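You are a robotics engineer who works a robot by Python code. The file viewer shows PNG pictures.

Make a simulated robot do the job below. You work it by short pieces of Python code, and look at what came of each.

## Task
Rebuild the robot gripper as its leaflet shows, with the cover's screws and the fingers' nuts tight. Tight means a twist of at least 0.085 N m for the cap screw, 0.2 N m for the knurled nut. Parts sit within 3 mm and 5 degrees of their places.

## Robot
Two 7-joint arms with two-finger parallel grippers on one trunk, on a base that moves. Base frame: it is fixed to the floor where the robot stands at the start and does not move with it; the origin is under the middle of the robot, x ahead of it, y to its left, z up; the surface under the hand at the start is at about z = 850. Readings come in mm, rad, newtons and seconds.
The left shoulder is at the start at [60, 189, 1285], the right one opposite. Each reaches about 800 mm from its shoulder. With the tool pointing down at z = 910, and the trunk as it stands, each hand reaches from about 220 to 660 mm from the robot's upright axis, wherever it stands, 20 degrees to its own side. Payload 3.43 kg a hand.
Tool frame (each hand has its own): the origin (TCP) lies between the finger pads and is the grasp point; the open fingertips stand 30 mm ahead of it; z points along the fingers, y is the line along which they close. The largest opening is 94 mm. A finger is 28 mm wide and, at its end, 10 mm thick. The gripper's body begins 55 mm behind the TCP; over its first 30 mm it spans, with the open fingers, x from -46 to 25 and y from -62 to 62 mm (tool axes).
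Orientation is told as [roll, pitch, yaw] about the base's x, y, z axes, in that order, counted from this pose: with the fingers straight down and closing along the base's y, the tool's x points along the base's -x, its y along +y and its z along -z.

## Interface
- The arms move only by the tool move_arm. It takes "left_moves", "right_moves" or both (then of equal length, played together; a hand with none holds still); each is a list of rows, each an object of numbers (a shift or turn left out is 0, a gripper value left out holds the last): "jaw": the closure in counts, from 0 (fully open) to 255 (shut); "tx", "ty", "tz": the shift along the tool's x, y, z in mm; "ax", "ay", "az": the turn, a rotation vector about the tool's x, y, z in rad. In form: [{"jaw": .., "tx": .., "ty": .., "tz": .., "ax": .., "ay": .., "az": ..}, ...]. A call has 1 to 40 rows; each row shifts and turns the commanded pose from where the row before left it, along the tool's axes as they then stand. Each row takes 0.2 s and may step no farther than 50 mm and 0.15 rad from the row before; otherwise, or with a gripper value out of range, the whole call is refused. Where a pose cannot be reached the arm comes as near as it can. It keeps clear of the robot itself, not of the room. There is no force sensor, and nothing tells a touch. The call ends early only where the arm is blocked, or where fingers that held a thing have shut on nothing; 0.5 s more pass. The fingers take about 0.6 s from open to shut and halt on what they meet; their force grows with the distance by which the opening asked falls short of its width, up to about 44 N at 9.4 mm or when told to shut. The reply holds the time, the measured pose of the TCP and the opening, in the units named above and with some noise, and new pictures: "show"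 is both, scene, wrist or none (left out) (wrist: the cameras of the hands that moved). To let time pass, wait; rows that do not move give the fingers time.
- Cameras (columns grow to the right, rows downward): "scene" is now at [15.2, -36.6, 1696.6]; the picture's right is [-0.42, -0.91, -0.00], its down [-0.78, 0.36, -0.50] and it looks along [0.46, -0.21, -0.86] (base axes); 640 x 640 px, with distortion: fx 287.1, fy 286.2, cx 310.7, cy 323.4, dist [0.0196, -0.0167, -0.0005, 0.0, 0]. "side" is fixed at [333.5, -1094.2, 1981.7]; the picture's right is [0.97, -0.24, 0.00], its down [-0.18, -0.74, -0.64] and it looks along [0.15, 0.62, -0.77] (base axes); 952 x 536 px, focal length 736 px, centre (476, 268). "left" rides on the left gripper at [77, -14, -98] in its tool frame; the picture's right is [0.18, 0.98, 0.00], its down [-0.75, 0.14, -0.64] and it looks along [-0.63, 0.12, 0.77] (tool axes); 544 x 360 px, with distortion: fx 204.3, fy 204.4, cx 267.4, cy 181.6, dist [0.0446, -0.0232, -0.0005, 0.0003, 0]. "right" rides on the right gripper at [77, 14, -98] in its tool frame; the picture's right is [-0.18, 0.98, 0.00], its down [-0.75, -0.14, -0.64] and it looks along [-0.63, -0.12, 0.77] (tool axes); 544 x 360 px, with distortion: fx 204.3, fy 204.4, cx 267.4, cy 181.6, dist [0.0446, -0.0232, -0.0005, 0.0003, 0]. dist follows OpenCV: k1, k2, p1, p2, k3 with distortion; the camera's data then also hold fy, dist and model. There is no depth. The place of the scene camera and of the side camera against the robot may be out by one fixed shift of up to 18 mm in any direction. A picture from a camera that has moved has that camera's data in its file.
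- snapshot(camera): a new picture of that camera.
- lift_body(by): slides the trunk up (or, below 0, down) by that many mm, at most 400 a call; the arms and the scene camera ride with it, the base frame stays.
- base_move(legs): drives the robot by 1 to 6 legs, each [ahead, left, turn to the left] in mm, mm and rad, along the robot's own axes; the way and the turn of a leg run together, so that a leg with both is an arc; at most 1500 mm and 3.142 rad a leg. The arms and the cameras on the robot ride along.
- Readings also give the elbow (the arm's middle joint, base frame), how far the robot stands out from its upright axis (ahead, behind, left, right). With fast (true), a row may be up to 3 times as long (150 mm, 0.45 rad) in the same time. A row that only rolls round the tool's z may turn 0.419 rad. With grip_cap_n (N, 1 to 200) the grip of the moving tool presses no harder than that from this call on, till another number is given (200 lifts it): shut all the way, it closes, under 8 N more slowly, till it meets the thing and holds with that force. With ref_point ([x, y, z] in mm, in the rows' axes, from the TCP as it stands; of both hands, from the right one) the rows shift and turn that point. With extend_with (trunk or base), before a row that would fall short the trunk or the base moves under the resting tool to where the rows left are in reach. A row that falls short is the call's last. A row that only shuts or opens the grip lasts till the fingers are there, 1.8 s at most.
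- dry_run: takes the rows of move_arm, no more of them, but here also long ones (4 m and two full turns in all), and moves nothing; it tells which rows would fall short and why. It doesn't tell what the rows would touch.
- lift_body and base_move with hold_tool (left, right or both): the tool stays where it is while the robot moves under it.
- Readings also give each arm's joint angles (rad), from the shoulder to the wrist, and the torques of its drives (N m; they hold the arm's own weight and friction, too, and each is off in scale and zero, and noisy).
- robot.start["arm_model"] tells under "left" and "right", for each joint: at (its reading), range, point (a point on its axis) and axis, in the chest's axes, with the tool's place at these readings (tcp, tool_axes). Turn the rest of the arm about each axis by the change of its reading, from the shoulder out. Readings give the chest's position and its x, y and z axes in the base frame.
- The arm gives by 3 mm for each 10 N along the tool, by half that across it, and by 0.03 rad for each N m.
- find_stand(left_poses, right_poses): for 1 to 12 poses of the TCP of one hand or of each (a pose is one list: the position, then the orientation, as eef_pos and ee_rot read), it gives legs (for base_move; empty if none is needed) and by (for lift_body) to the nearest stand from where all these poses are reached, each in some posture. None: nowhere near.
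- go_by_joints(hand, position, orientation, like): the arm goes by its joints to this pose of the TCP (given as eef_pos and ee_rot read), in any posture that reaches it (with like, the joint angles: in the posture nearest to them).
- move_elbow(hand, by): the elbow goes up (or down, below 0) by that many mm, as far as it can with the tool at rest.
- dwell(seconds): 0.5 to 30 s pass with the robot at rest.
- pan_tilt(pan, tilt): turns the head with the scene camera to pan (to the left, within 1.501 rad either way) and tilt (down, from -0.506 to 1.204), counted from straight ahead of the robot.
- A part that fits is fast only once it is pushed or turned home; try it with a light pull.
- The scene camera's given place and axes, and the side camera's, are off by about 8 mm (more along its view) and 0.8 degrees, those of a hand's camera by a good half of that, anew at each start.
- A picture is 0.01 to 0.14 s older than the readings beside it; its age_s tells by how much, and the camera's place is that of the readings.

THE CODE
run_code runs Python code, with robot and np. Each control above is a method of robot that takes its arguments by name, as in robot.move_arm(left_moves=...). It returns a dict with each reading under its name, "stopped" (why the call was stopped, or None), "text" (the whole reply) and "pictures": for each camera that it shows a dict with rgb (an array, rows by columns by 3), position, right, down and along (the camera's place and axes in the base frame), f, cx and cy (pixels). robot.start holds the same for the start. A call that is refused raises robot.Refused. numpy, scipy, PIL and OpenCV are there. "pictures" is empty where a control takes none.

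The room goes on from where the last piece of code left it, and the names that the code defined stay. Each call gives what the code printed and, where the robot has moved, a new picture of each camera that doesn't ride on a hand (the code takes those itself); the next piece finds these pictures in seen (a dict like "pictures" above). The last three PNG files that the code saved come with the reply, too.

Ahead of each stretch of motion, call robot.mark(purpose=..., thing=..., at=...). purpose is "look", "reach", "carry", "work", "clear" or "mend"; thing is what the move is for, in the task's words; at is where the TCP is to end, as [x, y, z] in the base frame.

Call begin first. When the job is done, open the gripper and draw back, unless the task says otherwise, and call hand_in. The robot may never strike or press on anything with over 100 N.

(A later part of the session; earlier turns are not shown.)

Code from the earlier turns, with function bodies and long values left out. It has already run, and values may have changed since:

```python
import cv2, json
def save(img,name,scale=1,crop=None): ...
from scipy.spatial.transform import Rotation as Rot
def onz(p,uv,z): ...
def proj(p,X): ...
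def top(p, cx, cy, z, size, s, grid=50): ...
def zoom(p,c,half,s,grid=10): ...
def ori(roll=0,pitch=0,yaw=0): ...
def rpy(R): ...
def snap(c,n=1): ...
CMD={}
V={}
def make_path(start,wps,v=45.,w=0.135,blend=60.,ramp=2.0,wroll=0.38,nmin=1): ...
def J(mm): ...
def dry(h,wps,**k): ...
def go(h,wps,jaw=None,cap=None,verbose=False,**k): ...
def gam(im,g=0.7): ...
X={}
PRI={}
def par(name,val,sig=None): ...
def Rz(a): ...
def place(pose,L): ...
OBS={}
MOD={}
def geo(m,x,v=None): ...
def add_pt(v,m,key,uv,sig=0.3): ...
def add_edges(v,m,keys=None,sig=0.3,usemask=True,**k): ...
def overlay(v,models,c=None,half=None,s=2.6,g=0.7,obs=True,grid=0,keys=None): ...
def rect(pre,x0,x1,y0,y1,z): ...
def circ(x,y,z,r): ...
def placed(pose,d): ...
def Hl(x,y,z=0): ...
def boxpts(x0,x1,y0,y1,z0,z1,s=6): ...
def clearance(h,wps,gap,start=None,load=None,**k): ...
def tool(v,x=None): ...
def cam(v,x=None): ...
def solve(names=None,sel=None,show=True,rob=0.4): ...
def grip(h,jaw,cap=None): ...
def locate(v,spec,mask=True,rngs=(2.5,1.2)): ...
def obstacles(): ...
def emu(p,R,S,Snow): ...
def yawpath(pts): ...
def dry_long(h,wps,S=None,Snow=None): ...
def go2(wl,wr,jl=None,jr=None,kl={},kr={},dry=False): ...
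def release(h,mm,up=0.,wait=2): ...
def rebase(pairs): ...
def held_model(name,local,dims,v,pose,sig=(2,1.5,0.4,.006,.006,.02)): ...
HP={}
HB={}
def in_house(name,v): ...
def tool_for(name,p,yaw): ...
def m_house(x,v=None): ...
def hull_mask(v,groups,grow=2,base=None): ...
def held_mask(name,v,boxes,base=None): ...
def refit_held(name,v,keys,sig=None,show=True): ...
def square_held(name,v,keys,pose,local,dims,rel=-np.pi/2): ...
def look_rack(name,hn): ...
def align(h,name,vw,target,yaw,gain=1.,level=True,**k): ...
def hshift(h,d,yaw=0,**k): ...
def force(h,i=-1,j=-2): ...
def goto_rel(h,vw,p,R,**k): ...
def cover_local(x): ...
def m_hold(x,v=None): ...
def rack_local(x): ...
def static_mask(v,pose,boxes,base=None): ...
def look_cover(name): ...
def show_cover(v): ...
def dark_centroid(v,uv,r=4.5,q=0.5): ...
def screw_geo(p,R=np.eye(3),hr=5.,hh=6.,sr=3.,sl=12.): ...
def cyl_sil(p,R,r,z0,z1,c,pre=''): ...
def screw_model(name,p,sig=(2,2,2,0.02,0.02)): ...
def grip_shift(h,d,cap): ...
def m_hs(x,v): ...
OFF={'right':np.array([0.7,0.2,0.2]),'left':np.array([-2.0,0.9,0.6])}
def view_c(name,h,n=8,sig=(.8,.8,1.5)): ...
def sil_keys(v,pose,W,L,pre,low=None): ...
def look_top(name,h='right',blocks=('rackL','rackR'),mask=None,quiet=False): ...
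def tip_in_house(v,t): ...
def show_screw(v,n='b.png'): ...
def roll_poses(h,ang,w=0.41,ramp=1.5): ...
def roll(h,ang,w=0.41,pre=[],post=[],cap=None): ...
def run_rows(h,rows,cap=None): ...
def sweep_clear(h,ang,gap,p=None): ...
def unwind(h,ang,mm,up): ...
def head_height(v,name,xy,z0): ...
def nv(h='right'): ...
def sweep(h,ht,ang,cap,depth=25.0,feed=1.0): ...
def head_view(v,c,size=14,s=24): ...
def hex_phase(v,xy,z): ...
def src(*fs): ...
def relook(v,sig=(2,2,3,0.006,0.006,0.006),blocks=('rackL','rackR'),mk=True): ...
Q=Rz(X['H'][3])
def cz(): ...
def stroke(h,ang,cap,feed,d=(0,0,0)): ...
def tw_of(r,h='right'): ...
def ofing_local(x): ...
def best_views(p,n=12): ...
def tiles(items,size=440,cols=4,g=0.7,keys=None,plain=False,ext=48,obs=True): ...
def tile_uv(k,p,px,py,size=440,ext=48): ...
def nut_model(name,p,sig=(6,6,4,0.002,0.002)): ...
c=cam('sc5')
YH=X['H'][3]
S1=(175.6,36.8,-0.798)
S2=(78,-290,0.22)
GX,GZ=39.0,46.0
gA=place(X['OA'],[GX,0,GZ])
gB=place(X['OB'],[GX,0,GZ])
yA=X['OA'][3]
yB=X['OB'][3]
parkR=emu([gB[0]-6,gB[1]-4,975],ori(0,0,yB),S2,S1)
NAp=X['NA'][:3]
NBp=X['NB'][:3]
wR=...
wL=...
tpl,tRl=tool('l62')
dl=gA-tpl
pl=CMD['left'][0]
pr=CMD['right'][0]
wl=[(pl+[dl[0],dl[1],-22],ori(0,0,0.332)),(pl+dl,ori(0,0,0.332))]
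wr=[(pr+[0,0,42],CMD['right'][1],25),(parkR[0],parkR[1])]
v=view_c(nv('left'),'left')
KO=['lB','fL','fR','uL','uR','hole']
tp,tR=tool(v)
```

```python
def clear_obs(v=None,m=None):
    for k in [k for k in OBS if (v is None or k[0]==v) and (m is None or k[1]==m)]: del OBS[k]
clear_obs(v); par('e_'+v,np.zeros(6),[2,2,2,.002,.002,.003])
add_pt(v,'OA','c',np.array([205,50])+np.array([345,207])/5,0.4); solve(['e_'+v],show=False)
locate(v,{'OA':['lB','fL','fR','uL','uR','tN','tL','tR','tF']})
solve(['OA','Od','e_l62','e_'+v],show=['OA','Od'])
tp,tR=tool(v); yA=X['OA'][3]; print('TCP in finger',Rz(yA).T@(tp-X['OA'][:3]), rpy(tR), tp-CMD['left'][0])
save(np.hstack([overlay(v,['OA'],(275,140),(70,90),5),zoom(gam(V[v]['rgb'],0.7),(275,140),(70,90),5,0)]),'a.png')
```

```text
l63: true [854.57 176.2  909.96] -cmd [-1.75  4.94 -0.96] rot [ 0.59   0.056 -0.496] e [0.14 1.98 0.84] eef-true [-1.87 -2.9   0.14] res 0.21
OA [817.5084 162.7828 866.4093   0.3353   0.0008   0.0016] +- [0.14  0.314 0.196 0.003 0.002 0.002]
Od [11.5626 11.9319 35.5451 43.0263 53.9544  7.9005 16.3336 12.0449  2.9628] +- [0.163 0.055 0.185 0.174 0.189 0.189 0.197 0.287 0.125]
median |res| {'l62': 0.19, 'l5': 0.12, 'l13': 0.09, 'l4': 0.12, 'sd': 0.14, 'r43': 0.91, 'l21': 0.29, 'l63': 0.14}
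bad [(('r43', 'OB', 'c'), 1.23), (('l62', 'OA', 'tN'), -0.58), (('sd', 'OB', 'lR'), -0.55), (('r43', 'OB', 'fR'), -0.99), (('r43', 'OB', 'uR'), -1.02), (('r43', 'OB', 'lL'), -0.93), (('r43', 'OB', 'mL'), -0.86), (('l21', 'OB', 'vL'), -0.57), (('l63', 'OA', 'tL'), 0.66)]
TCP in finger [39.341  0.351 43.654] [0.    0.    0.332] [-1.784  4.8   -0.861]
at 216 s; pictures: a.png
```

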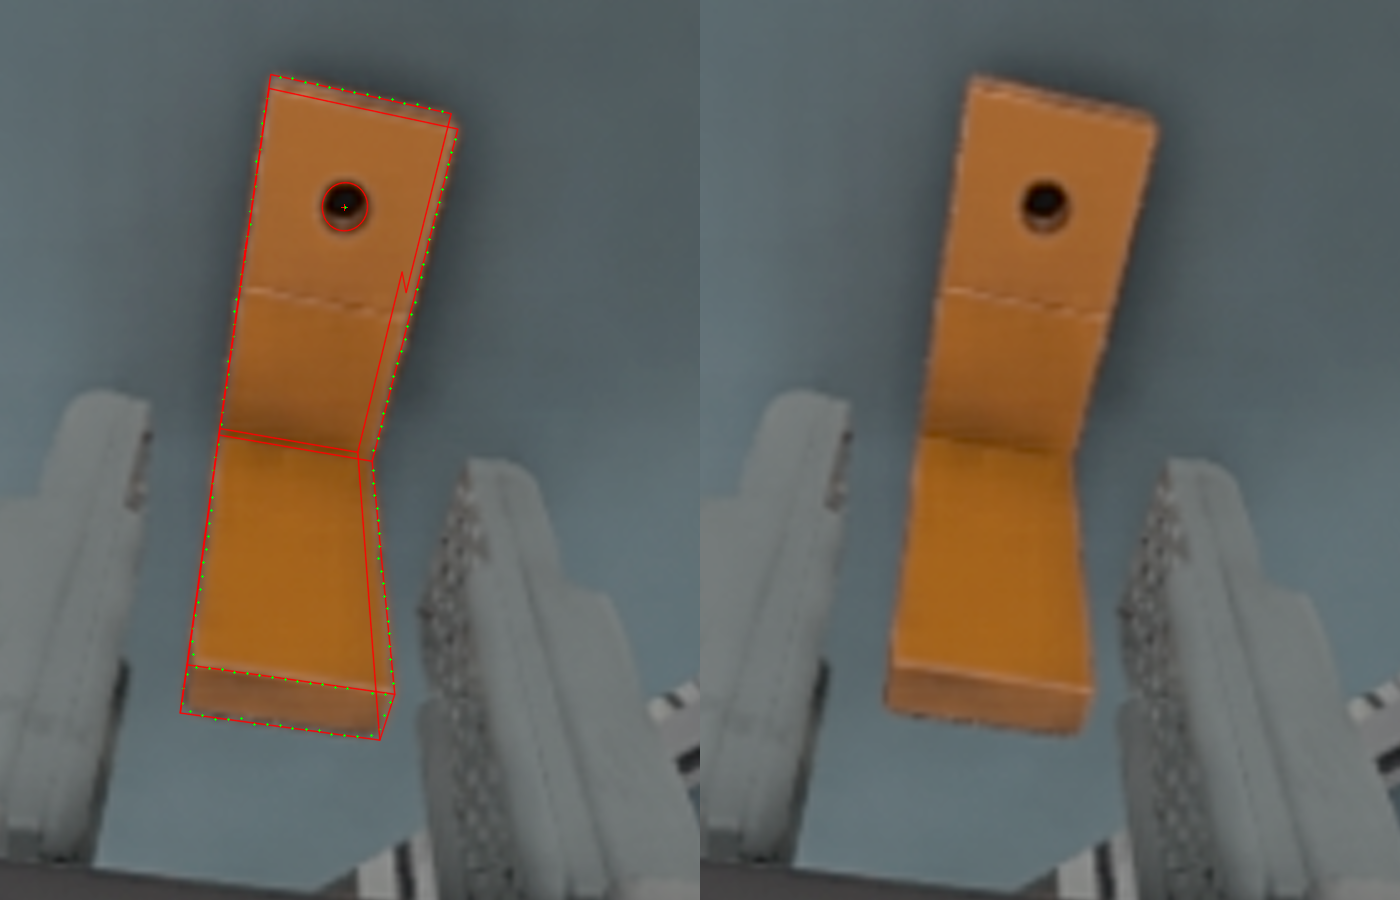

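```python
grip('left',255,40)
OFF['left']=np.array([-2.2,2.6,-0.7])
v=view_c(nv('left'),'left'); X['e_'+v]=np.r_[tool('l63')[0]-V[v]['tp'],Rot.from_matrix(tool('l63')[1]@V[v]['tR'].T).as_rotvec()]
KH=['lB','fL','fR','uL','tF']
square_held('ho1',v,KH,X['OA'][:4],ofing_local,['Od'],rel=0.0); print(X['ho1'])
save(np.hstack([overlay(v,['ho1'],(275,140),(70,90),5),zoom(gam(V[v]['rgb'],0.7),(275,140),(70,90),5,0)]),'a.png')
print(X['KL'],X['KR'],X['Kd']); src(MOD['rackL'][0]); print(list(geo('rackL',X,v).keys()))
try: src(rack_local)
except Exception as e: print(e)
```

```text
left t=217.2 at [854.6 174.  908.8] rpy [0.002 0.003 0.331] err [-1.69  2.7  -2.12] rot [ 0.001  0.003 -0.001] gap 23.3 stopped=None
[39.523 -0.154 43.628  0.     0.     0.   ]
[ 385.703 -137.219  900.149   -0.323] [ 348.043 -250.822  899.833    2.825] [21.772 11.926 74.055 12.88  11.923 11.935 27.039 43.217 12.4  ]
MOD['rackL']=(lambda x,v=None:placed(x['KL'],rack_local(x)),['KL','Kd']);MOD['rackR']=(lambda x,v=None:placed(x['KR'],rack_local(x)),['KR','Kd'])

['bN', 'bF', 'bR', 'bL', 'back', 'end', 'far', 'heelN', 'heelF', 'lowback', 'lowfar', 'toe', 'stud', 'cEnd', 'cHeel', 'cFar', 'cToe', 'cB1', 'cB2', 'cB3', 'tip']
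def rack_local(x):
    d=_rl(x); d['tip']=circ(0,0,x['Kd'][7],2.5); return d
at 217 s; pictures: scene, side, a.png
```

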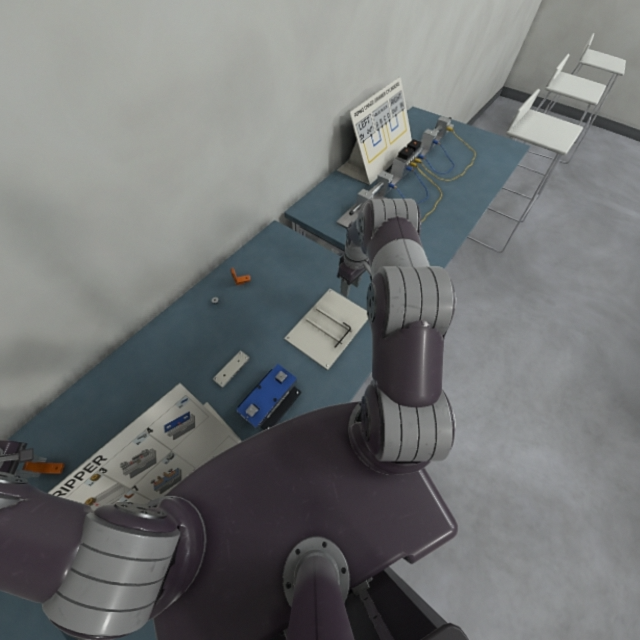

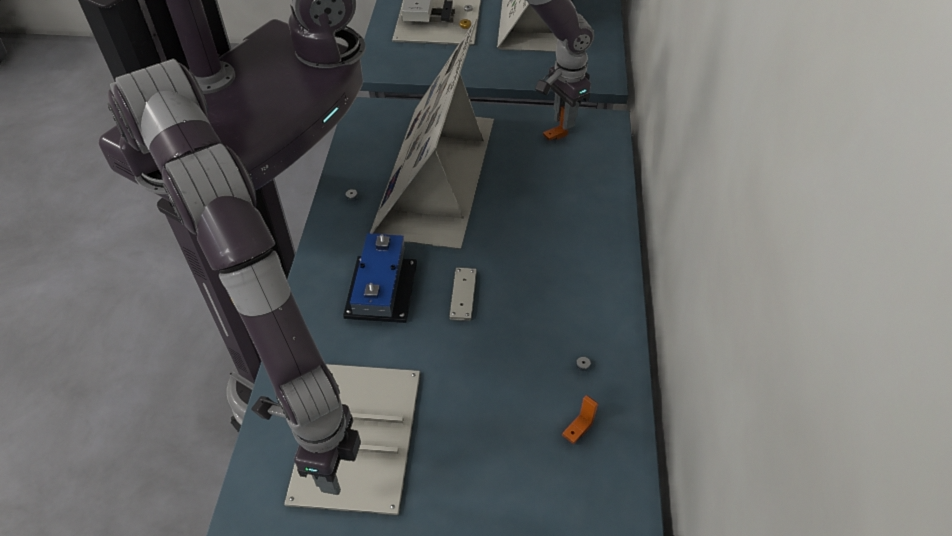

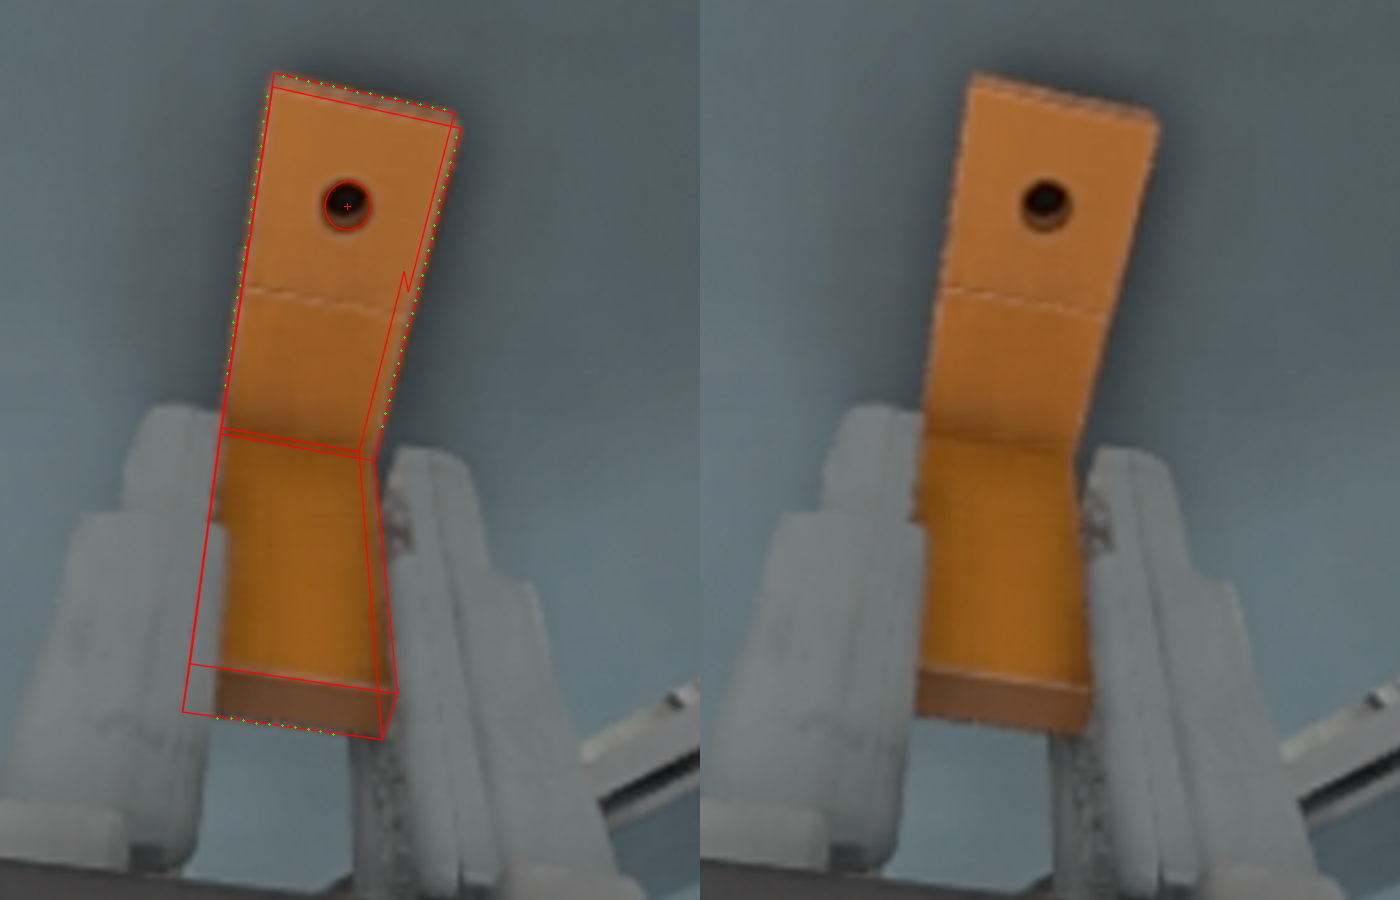

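```python
def stud(n): return Q.T@(X[n][:3]+[0,0,X['Kd'][7]]-X['H'][:3])
print(stud('KL'),stud('KR'))
sl=stud('KL'); pT,RT=tool_for('ho1',Hl(sl[0],sl[1],43),YH-np.pi/2); print(pT,rpy(RT))
def ofing_boxes():
    a,w,u0,u1,hU,t1,t2,s,rh=X['Od']
    return [boxpts(-a,s,-w,w,-t1,0,4),boxpts(s,u1,-w,w,-t2,0,4),boxpts(u0,u1+2,-w,w,0,hU,4)]
def load_pts(name,boxes): return np.vstack(boxes)@(cv2.Rodrigues(X[name][3:6])[0]@HB[name]).T+X[name][:3]
p0=CMD['left'][0]; pT=pT-OFF['left']
for mid in ([(770,-90,1020,-0.2),(560,-285,1025,-0.8)],[(740,-100,1025,-0.2),(545,-275,1030,-0.9)],[(720,-140,1030,-0.3),(520,-275,1030,-1.0)]):
    wps=[(p0+[0,0,45],CMD['left'][1],25)]+[(m[:3],ori(0,0,m[3])) for m in mid]+[(pT+[0,0,26],RT),(pT,RT,15)]
    kw=dict(blend=[20,90,70,12])
    print(len(make_path(CMD['left'],wps,**kw)),dry('left',wps,**kw)); print(clearance('left',wps,24,**kw)); print(clearance('left',wps,24,load=load_pts('ho1',ofing_boxes()),**kw))
```

```text
[ 0.509 59.677 29.934] [ -0.097 -60.004  29.619]
[ 373.612 -174.826 1000.078] [ 0.    -0.    -1.886]
26 every row is in reach
{'housing': 57.3, 'tray': 202.1, 'leaflet': 51.7, 'table': 33.2, 'leafback': 86.7, 'wall': 97.9, 'cover': 51.7, 'studL': 36.6, 'blockL': 46.1, 'studR': 66.7, 'blockR': 67.7}
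{'housing': 27.4, 'tray': 194.4, 'leaflet': 57.6, 'table': 3.3, 'leafback': 113.0, 'wall': 138.7, 'cover': 21.7, 'studL': 4.7, 'blockL': 13.5, 'studR': 69.6, 'blockR': 63.9}
25 every row is in reach
{'housing': 57.3, 'tray': 205.0, 'leaflet': 40.3, 'table': 33.3, 'leafback': 79.2, 'wall': 97.9, 'cover': 51.7, 'studL': 36.6, 'blockL': 46.1, 'studR': 66.7, 'blockR': 67.7}
{'housing': 27.4, 'tray': 197.1, 'leaflet': 57.6, 'table': 3.3, 'leafback': 98.1, 'wall': 138.7, 'cover': 21.7, 'studL': 4.7, 'blockL': 13.5, 'studR': 70.0, 'blockR': 63.9}
25 every row is in reach
{'housing': 57.3, 'tray': 198.8, 'leaflet': 37.7, 'table': 33.2, 'leafback': 84.8, 'wall': 97.9, 'cover': 51.7, 'studL': 36.6, 'blockL': 46.1, 'studR': 66.7, 'blockR': 67.7}
{'housing': 27.4, 'tray': 189.8, 'leaflet': 57.6, 'table': 3.3, 'leafback': 104.2, 'wall': 138.7, 'cover': 21.7, 'studL': 4.7, 'blockL': 13.5, 'studR': 68.0, 'blockR': 63.9}
at 217 s; pictures: scene, side
```

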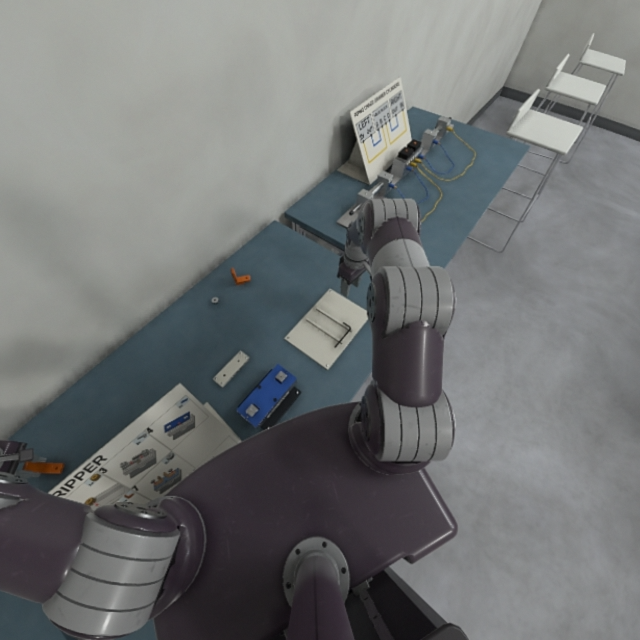

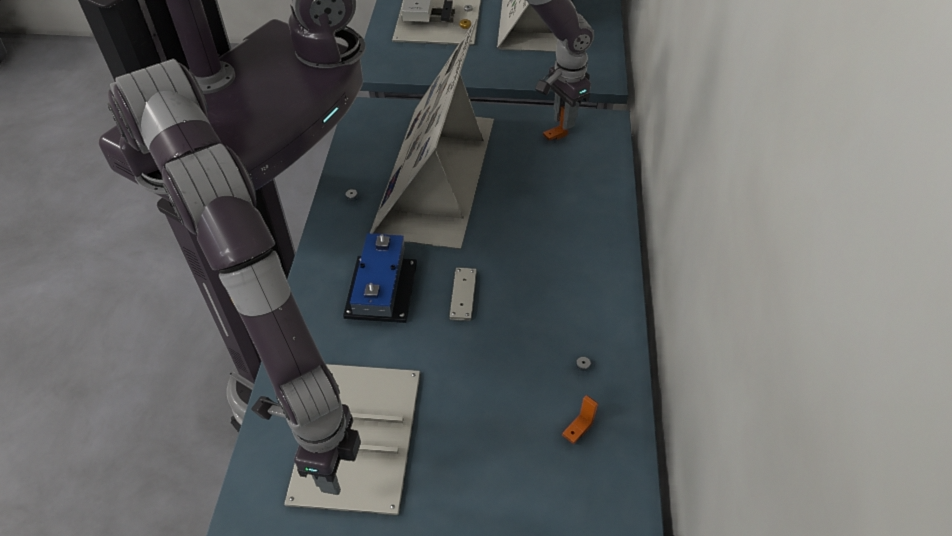

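```python
robot.mark(purpose='carry',thing='first finger',at=[float(a) for a in pT+OFF['left']-[0,0,21.5]])
mid=[(770,-90,1020,-0.2),(560,-285,1025,-0.8)]
wps=[(p0+[0,0,45],CMD['left'][1],25)]+[(m[:3],ori(0,0,m[3])) for m in mid]+[(pT+[0,0,26],RT),(pT+[0,0,1],RT,15)]
r=go('left',wps,blend=[20,90,70,12],verbose=True)
v=view_c(nv('left'),'left',sig=(1.5,1.5,1.5))
save(overlay(v,['coverOn','rackL','rackR','ho1'],keys=['o','b','tip','lB','fL','fR','hole']),'a.png')
```

```text
left t=223.5 at [ 373.1 -174.5 1003.4] rpy [ 0.    -0.003 -1.886] err [-2.71  2.93  1.62] rot [-0.002  0.001 -0.   ] gap 23.3 stopped=None
  q [-0.698, 0.476, 0.663, 1.888, 0.009, 0.11, -0.4] tau [0.29, -11.35, -6.93, -1.17, -0.01, -0.07, 0.0]
at 224 s; pictures: scene, side, a.png
```

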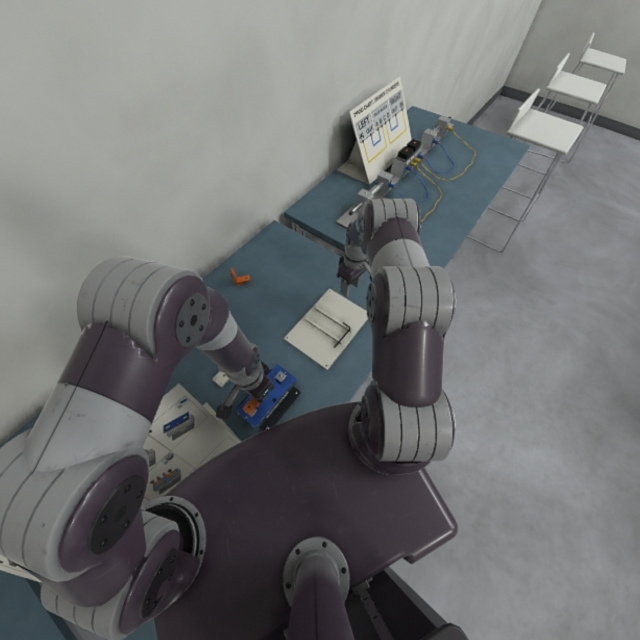

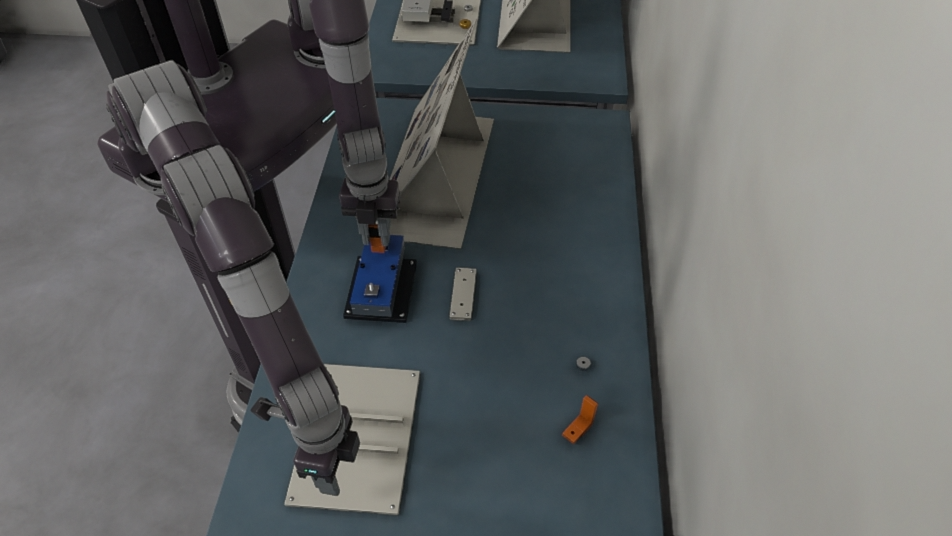

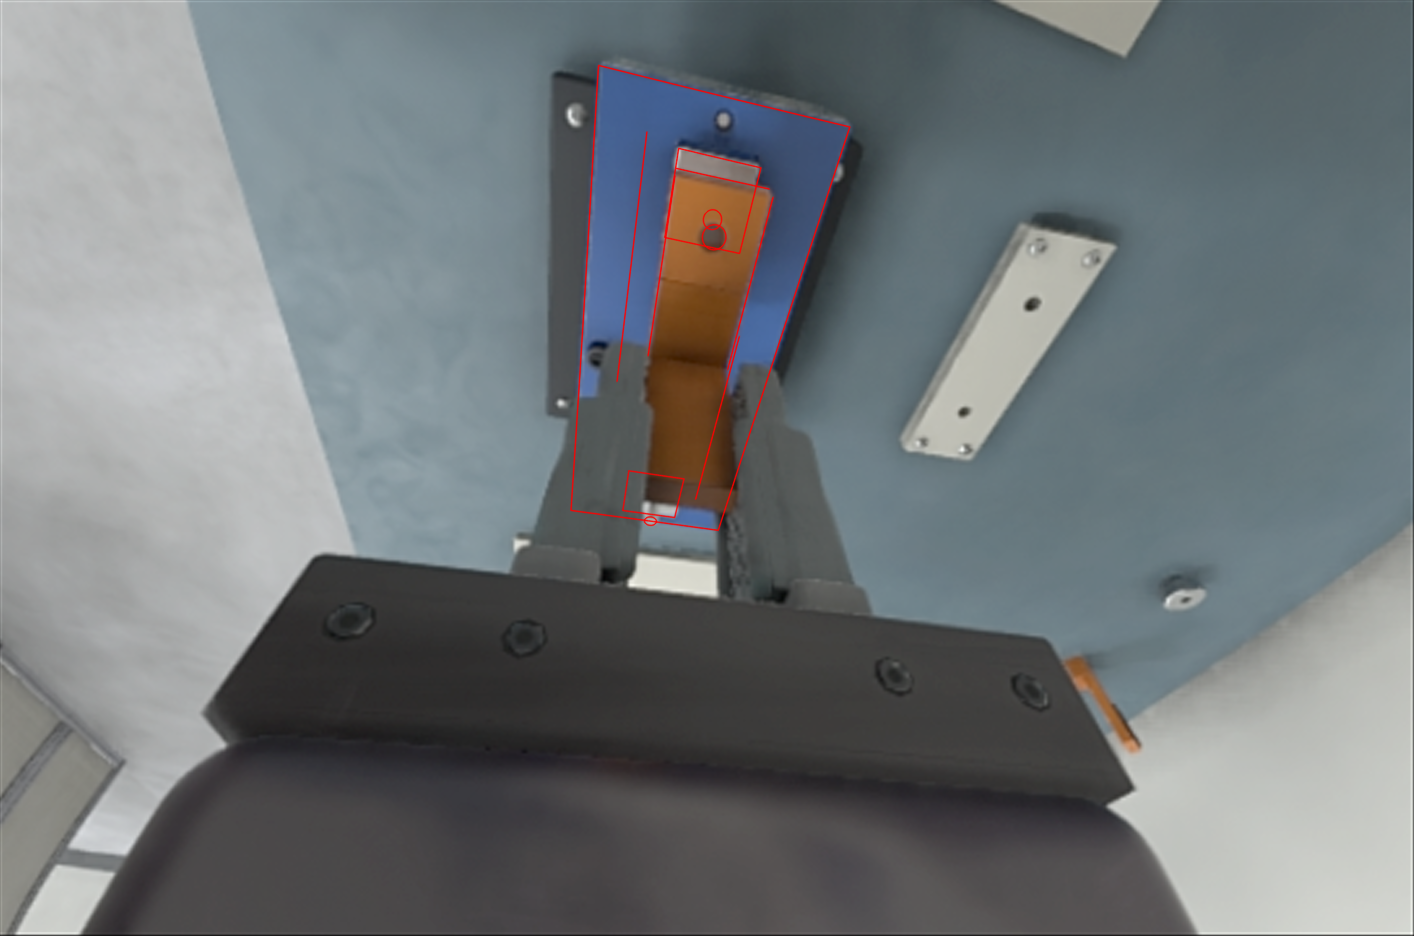

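```python
print(list(geo('coverOn',X,v).keys()))
def look_fing(v,name,blk,st,show=True):
    for rg in (2.5,1.5,1.2):
        mk=held_mask(name,v,ofing_boxes())
        add_edges(v,'coverOn',['oN','oF','oL','oR'],rng=rg,usemask=mk); add_edges(v,blk,['bL'],rng=rg,usemask=mk); add_edges(v,'holder',['oF','oR'],rng=rg,usemask=mk,sig=0.8)
        rr=solve(['e_'+v],sel=lambda k:k[0]==v,show=False)
    add_edges(v,name,['fL','fR','tF','hole'],rng=1.2); solve([name],show=False)
    p,e=in_house(name,v); pl_=Q.T@(HP[name](X,v)[0]+HP[name](X,v)[1]@[0,0,-8]-X['H'][:3]); h=V[v]['cam']
    print(f"  {v}: hole top {p.round(2)} bottom-stud {(pl_-st).round(2)} euler {e.round(4)} true-cmd {(Q.T@(tool(v)[0]-CMD[h][0])).round(2)}",{k[2]:round(float(np.median(a)),2) for k,a in rr.items()}, X[name])
    c=proj(cam(v),HP[name](X,v)[0])+[0,-10]
    if show: save(np.hstack([overlay(v,['coverOn',blk,name],tuple(c),(58,58),6,keys=['oN','oF','oL','oR','b','tip','lB','fL','fR','hole','d']),zoom(gam(V[v]['rgb'],0.7),tuple(c),(29,29),12,0)]),'b.png')
    return pl_-st,e
d,e=look_fing(v,'ho1','rackL',sl)
it=[(k,'rackL',Hl(0,60,22)) for k in('r46','r49','r59','r60')]+[(k,'rackR',Hl(0,-60,22)) for k in('r46','r49','r59','r60')]
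save(tiles(it,ext=18,keys=['b','tip']),'a.png')
```

```text
['oN', 'oF', 'oR', 'oL', 'lowN', 'lowF', 'lowR', 'lowL', 'wlN', 'wlF', 'wlR', 'wlL', 'wrN', 'wrF', 'wrR', 'wrL', 'ulN', 'ulF', 'ulR', 'ulL', 'urN', 'urF', 'urR', 'urL', 'hN', 'hF', 'hL', 'hR']
  l65: hole top [ 0.05 59.27 45.32] bottom-stud [-0.45 -0.43  7.39] euler [ 0.    -0.002 -1.571] true-cmd [-3.3   1.45  0.77] {'oN': -0.05, 'oF': 0.29, 'oR': 0.11, 'oL': 0.35, 'bL': -0.27} [39.532 -0.227 43.703  0.     0.     0.   ]
at 224 s; pictures: b.png, a.png
```

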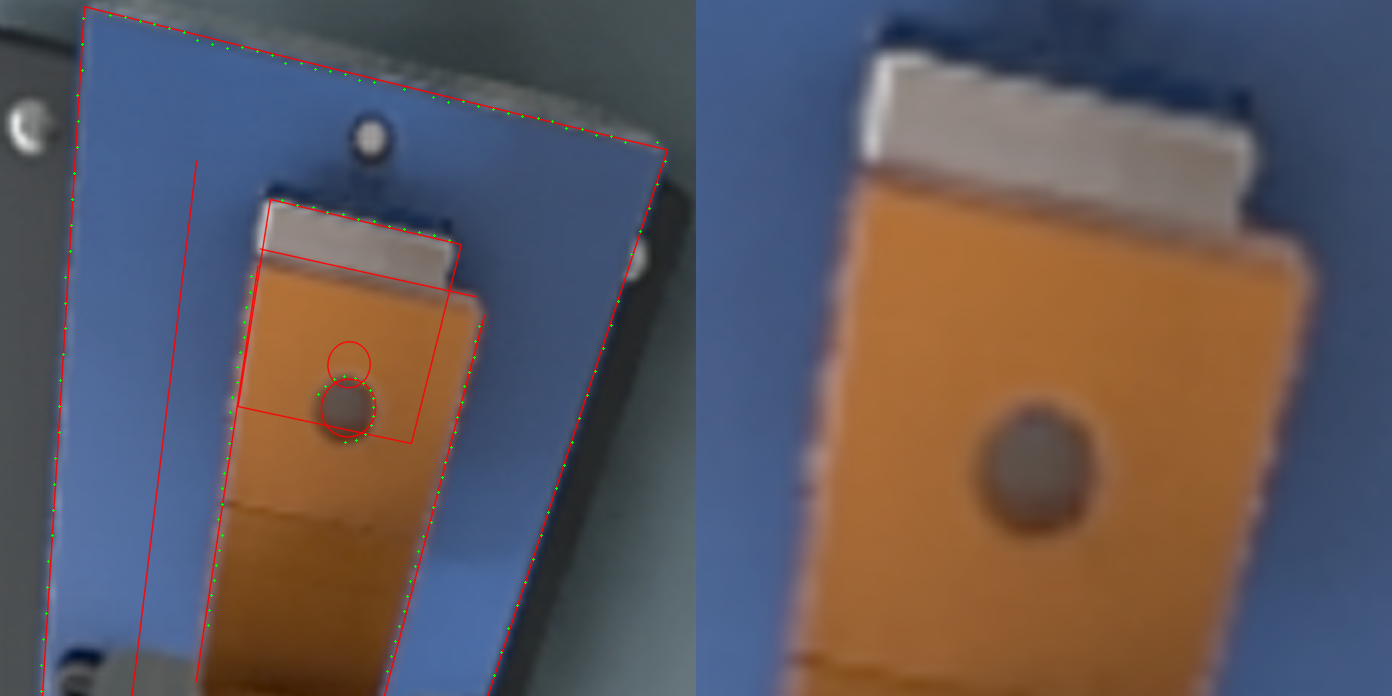

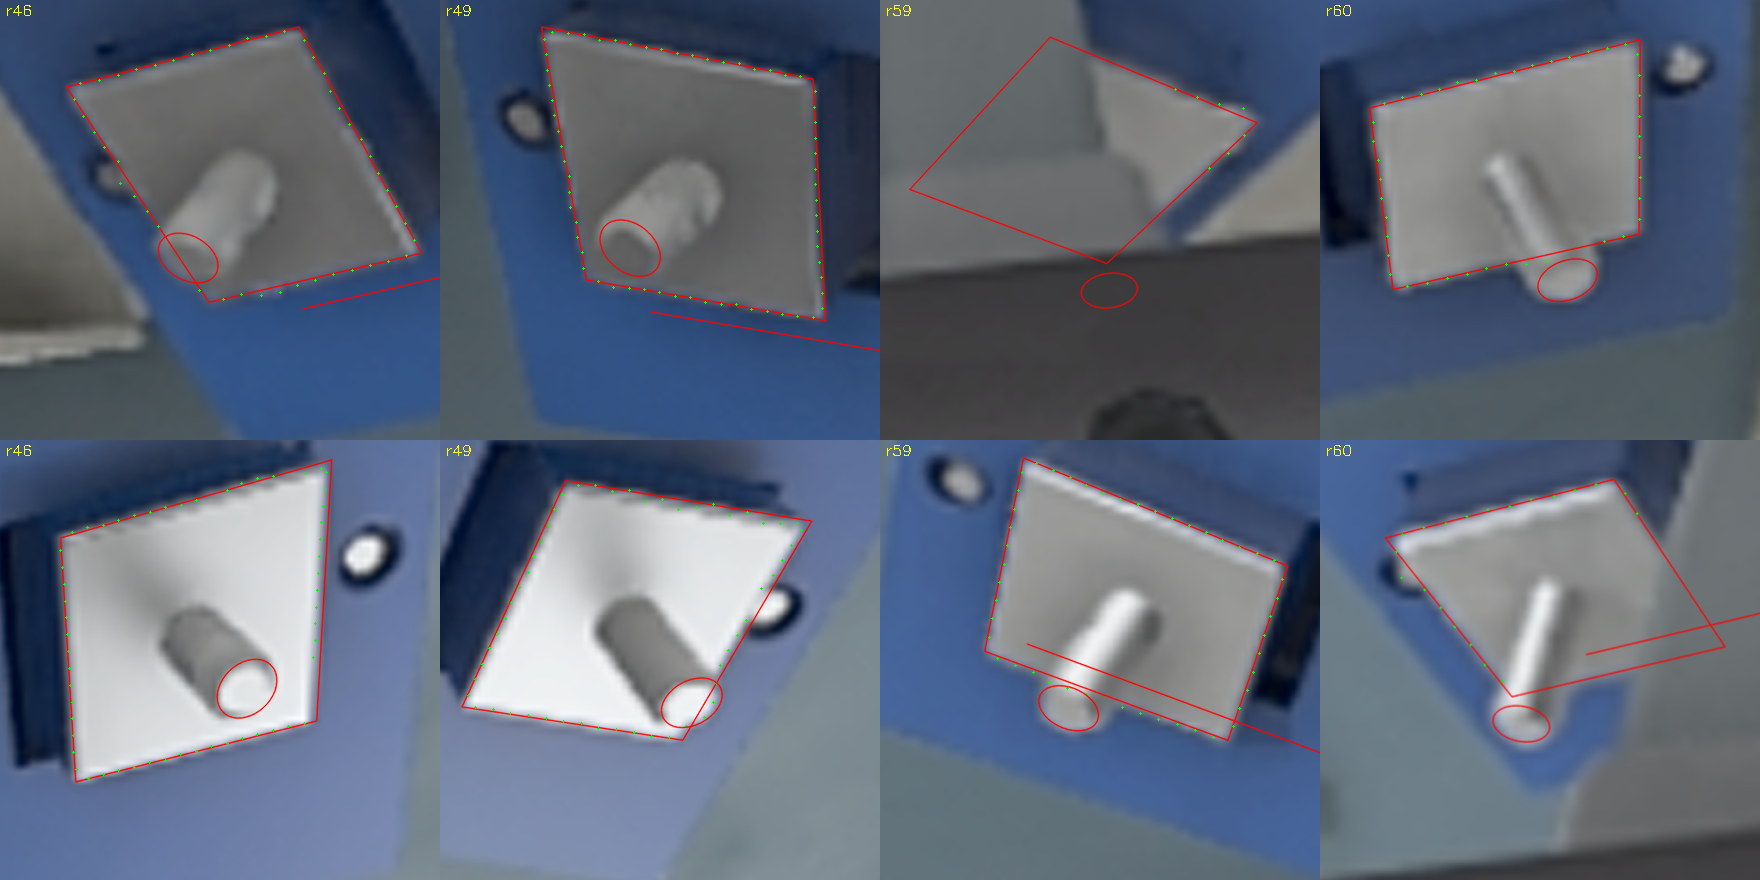

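```python
old={n:X[n].copy() for n in('KL','KR','CC')}
par('BL',X['KL'],[1,1,0.3,0.01]); par('BR',X['KR'],[1,1,0.3,0.01]); par('Bd',[12,12,27.0,43.2,2.9],[0.5,0.5,0.05,1,0.4])
def block_model(n):
    def f(x,v):
        a,b,zt,zs,rs=x['Bd']; d=placed(x[n],{**rect('b',-a,a,-b,b,zt),'tip':circ(0,0,zs,2.2),'c':np.array([0,0,zs])})
        s=cyl_sil(x[n][:3],np.eye(3),rs,zt+1,zs-1.5,cam(v,x)['position']); d['sA']=s['sA']; d['sB']=s['sB']; return d
    MOD[n]=(f,[n,'Bd'],True)
block_model('BL'); block_model('BR')
vs=['r29','r30','r31','r42','r43','r46','r48','r49','r52','r54','r55','r59','r60','r61']
for k in vs+[v]: clear_obs(k,'rackL'); clear_obs(k,'rackR'); PRI['e_'+k]=(PRI['e_'+k][0],np.array([1.5,1.5,2,.003,.003,.005]))
for rg in (1.6,1.2):
    for k in vs:
        for b in('BL','BR'):
            mk=hull_mask(k,[boxpts(-3,3,-3,3,27,44,3)+X[b][:3]],1); add_edges(k,b,['bN','bF','bL','bR'],rng=rg,usemask=mk); add_edges(k,b,['sA','sB'],rng=rg,sig=0.5)
    mk=held_mask('ho1',v,ofing_boxes()); mk=cv2.erode(mk,np.ones((3,3),np.uint8)); add_edges(v,'BL',['bN','bF','bL'],rng=rg,usemask=mk,step=1.2,trim=1.5)
    rr=solve(['BL','BR','Bd']+['e_'+k for k in vs+[v]],sel=lambda k:k[0] in vs+[v],show=['BL','BR','Bd'] if rg==1.2 else False)
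def stud(n): return Q.T@(X[n][:3]+[0,0,X['Bd'][3]]-X['H'][:3])
sl=stud('BL'); sr=stud('BR'); print(sl,sr,in_house('ho1',v)); print({k[1:]:round(float(np.median(a)),2) for k,a in rr.items() if k[0]==v})
it=[(k,'BL',Hl(0,60,22)) for k in('r46','r49',v,'r60')]+[(k,'BR',Hl(0,-60,22)) for k in('r46','r49','r59','r60')]
save(tiles(it,ext=18),'a.png')
```

```text
BL [ 385.4357 -136.8986  900.5486   -0.3161] +- [0.047 0.058 0.093 0.003]
BR [ 348.2643 -250.3496  900.2333    2.8232] +- [0.052 0.052 0.1   0.003]
Bd [11.89   11.838  27.0222 43.2     2.9067] +- [0.02  0.02  0.049 1.    0.028]
median |res| {'r29': 0.2, 'r30': 0.32, 'r31': 0.27, 'r42': 0.13, 'r43': 0.14, 'r46': 0.19, 'r48': 0.18, 'r49': 0.21, 'r52': 0.22, 'r54': 0.15, 'r55': 0.18, 'r59': 0.13, 'r60': 0.15, 'r61': 0.16, 'l65': 0.26}
bad [(('r30', 'coverOn', 'oR'), 0.58), (('r30', 'coverOn', 'lowF'), -0.6), (('r55', 'coverOn', 'lowF'), -0.51), (('r60', 'coverOn', 'lowN'), -0.31), (('r43', 'OB', 'uR'), -2.36), (('r43', 'OB', 'vL'), -1.1), (('r49', 'NA', 'far'), 0.16), (('l65', 'ho1', 'fR'), 0.43), (('r42', 'BL', 'sB'), 0.65), (('r43', 'BL', 'sB'), 0.97), (('r43', 'BR', 'sB'), 0.12), (('r48', 'BR', 'bR'), 0.74), (('r49', 'BR', 'bR'), 0.68), (('r52', 'BR', 'bR'), 0.68), (('r55', 'BL', 'sB'), 0.45), (('r59', 'BR', 'sA'), 0.8), (('r60', 'BL', 'sB'), 0.6), (('r60', 'BR', 'sA'), 0.75), (('r60', 'BR', 'sB'), 0.56), (('r61', 'BL', 'sB'), 1.02), (('r30', 'BR', 'bN'), 0.5)]
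[ 0.156 59.899 30.318] [ -0.033 -59.486  30.003] (array([ 0.291, 59.282, 45.395]), array([-0.   , -0.001, -1.572]))
{('coverOn', 'oN'): 0.16, ('coverOn', 'oF'): -0.32, ('coverOn', 'oR'): -0.06, ('coverOn', 'oL'): 0.24, ('holder', 'oF'): 0.24, ('holder', 'oR'): 0.06, ('ho1', 'fL'): 0.26, ('ho1', 'fR'): 0.43, ('ho1', 'tF'): -0.1, ('ho1', 'hole'): 0.36, ('BL', 'bN'): -0.22, ('BL', 'bF'): 0.15, ('BL', 'bL'): -0.27}
at 224 s; pictures: a.png
```

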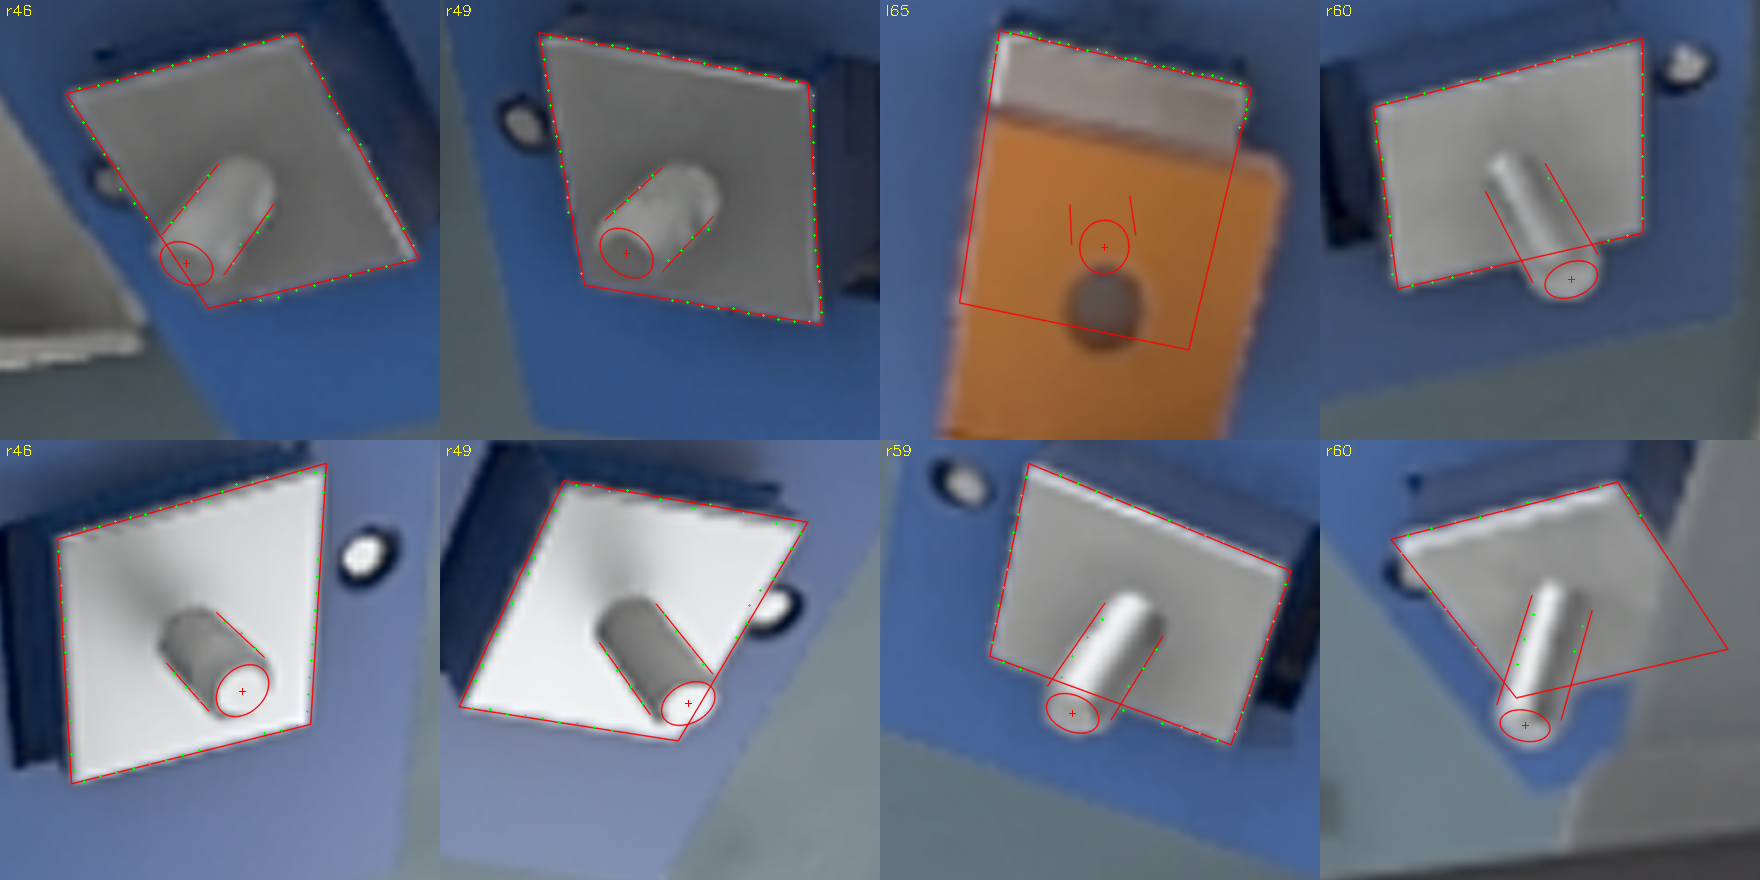

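```python
def look_fing(name,h,blk,st,show=True):
    v=view_c(nv(h),h,sig=(1.2,1.2,1.5))
    add_edges(v,name,['fL','fR','tF','hole'],rng=1.3); solve([name],sel=lambda k:k[0]==v,show=False)
    for rg in (2.5,1.5,1.2):
        mk=held_mask(name,v,ofing_boxes())
        add_edges(v,'coverOn',['oN','oF','oL','oR'],rng=rg,usemask=mk); add_edges(v,'holder',['oF','oR'],rng=rg,usemask=mk,sig=0.8)
        add_edges(v,blk,['bN','bF','bL'],rng=min(rg,1.5),usemask=cv2.erode(mk,np.ones((3,3),np.uint8)),step=1.2,trim=1.5)
        rr=solve(['e_'+v],sel=lambda k:k[0]==v,show=False)
    p,e=in_house(name,v); pl_=Q.T@(HP[name](X,v)[0]+HP[name](X,v)[1]@[0,0,-8]-X['H'][:3])
    print(f"  {v}: hole top {p.round(2)} bottom-stud {(pl_-st).round(2)} euler {e.round(4)} true-cmd {(Q.T@(tool(v)[0]-CMD[h][0])).round(2)}",{k[2]:round(float(np.median(a)),2) for k,a in rr.items()}, X[name])
    c=proj(cam(v),HP[name](X,v)[0])+[0,-10]
    if show: save(np.hstack([overlay(v,['coverOn',blk,name],tuple(c),(58,58),6,keys=['oN','oF','oL','oR','b','tip','lB','fL','fR','hole','d']),zoom(gam(V[v]['rgb'],0.7),tuple(c),(29,29),12,0)]),'b.png')
    return v,pl_-st,e
OFF['left']=tool(v)[0]-CMD['left'][0]; print(OFF['left'])
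par('ho1',X['ho1'],[0.3,0.1,0.2,.002,.004,.002])
p,R=CMD['left']
r=go('left',[(p+Q@[-0.2,0.6,-4],R,4),(p+Q@[-0.2,0.6,-8.0],R,3)],blend=0.5,verbose=True)
v,d,e=look_fing('ho1','left','BL',sl); force('left')
```

```text
[-2.5    2.327  0.815]
left t=224.6 at [ 373.5 -174.2  993.5] rpy [-0.001 -0.001 -1.887] err [-2.34  2.59 -0.31] rot [-0.     0.001 -0.001] gap 23.3 stopped=None
  q [-0.696, 0.503, 0.674, 1.873, 0.007, 0.093, -0.4] tau [0.45, -11.35, -6.62, -1.34, -0.15, -0.1, 0.03]
  l66: hole top [ 0.7  60.18 37.76] bottom-stud [ 0.54  0.27 -0.56] euler [-0.001 -0.001 -1.572] true-cmd [-2.37  1.7   1.19] {'fL': -0.0, 'fR': 0.25, 'tF': -0.04, 'hole': 0.48, 'oN': -0.0, 'oF': 0.28, 'oR': 0.1, 'oL': 0.09, 'bN': -0.15, 'bF': 0.05, 'bL': -0.06} [39.559 -0.29  43.725  0.     0.     0.   ]
  force on hand (housing axes) [-0.9  0.1  1. ] Tz -0.009
at 225 s; pictures: scene, side, b.png
```

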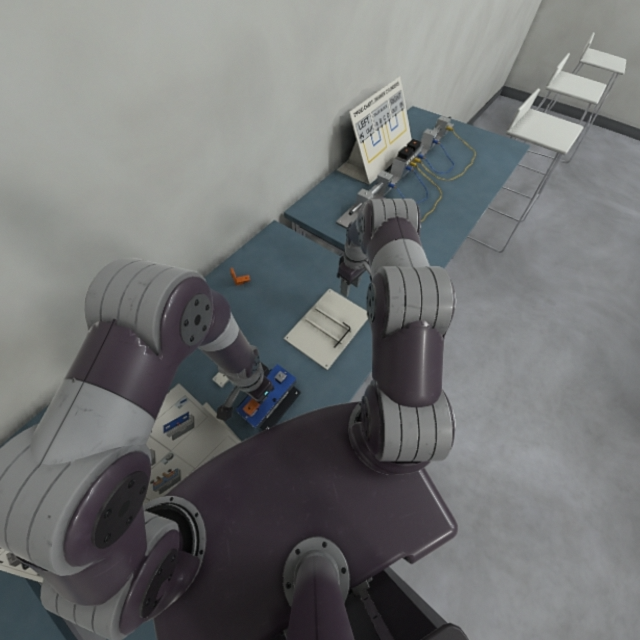

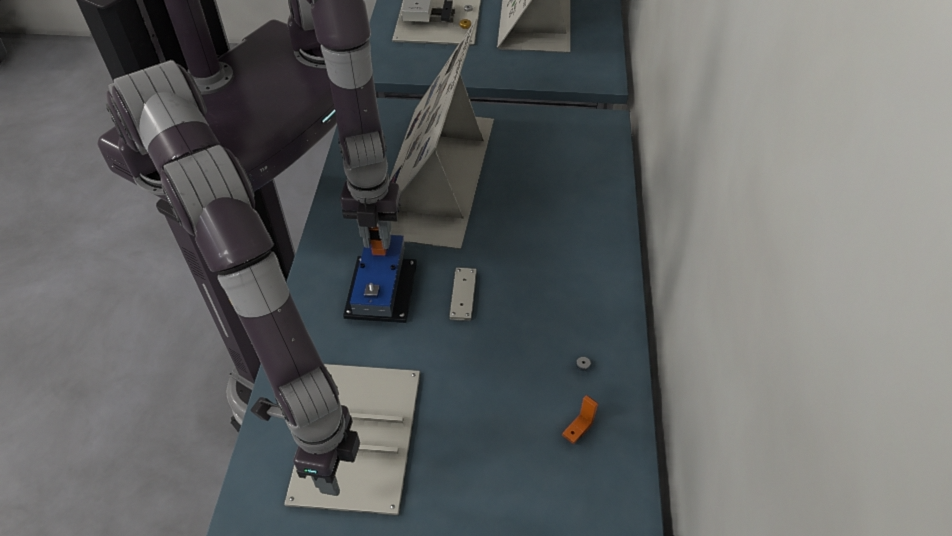

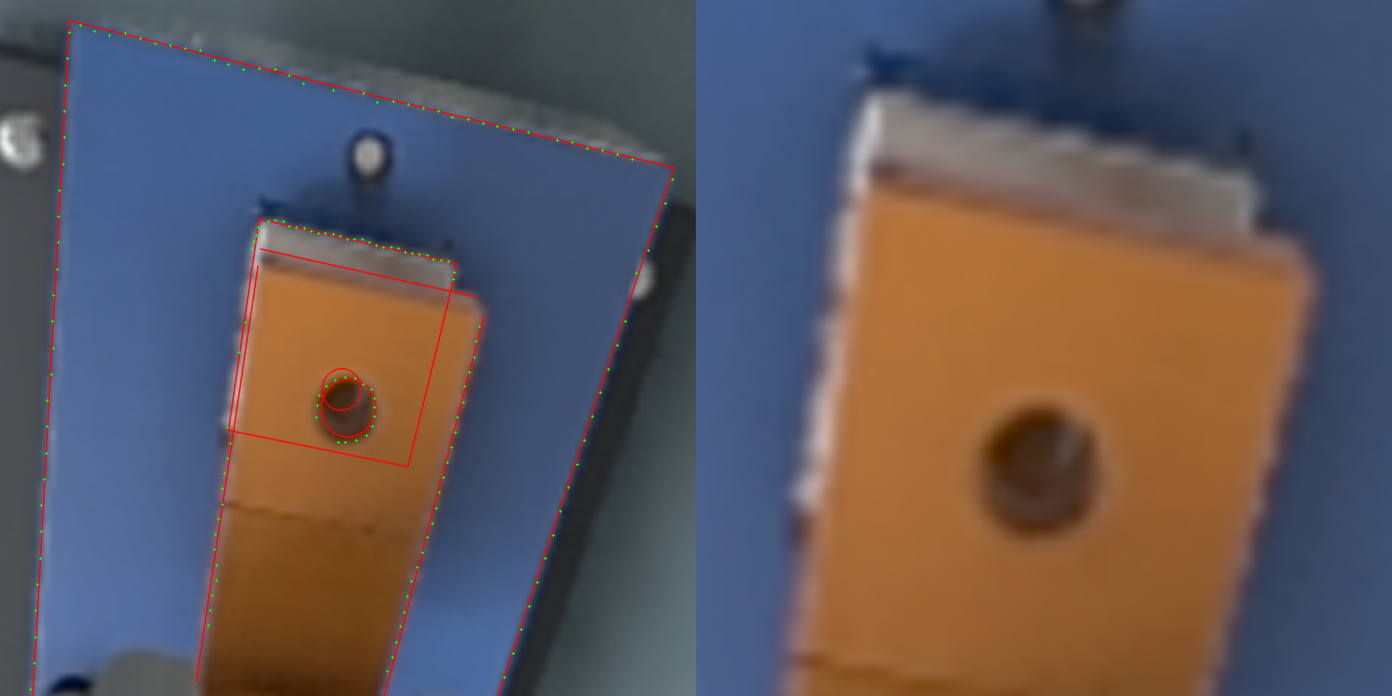

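```python
p,R=CMD['left']
r=go('left',[(p+Q@[-0.4,-0.12,-0.3],R,2),(p+Q@[-0.4,-0.12,-5.0],R,3)],blend=0.1,verbose=True)
v,d,e=look_fing('ho1','left','BL',sl); f=force('left',-1,-3)
```

```text
left t=225.6 at [ 372.6 -174.1  988.9] rpy [-0.002  0.001 -1.886] err [-2.78  2.7   0.11] rot [ 0.002  0.001 -0.001] gap 23.3 stopped=None
  q [-0.702, 0.518, 0.677, 1.859, 0.002, 0.087, -0.391] tau [0.41, -11.43, -7.52, -1.45, -0.03, -0.23, 0.07]
  l67: hole top [ 0.57 59.29 33.17] bottom-stud [ 0.4  -0.61 -5.15] euler [-0.002  0.001 -1.572] true-cmd [-2.06  0.83  1.52] {'fL': -0.14, 'fR': 0.4, 'tF': 0.01, 'hole': 0.5, 'oN': 0.03, 'oF': 0.23, 'oR': 0.03, 'oL': -0.19, 'bL': 0.19, 'bN': 0.02, 'bF': 0.29} [39.573 -0.289 43.718  0.    -0.     0.   ]
  force on hand (housing axes) [-0.6  0.5 -0.3] Tz -0.059
at 226 s; pictures: scene, side, b.png
```

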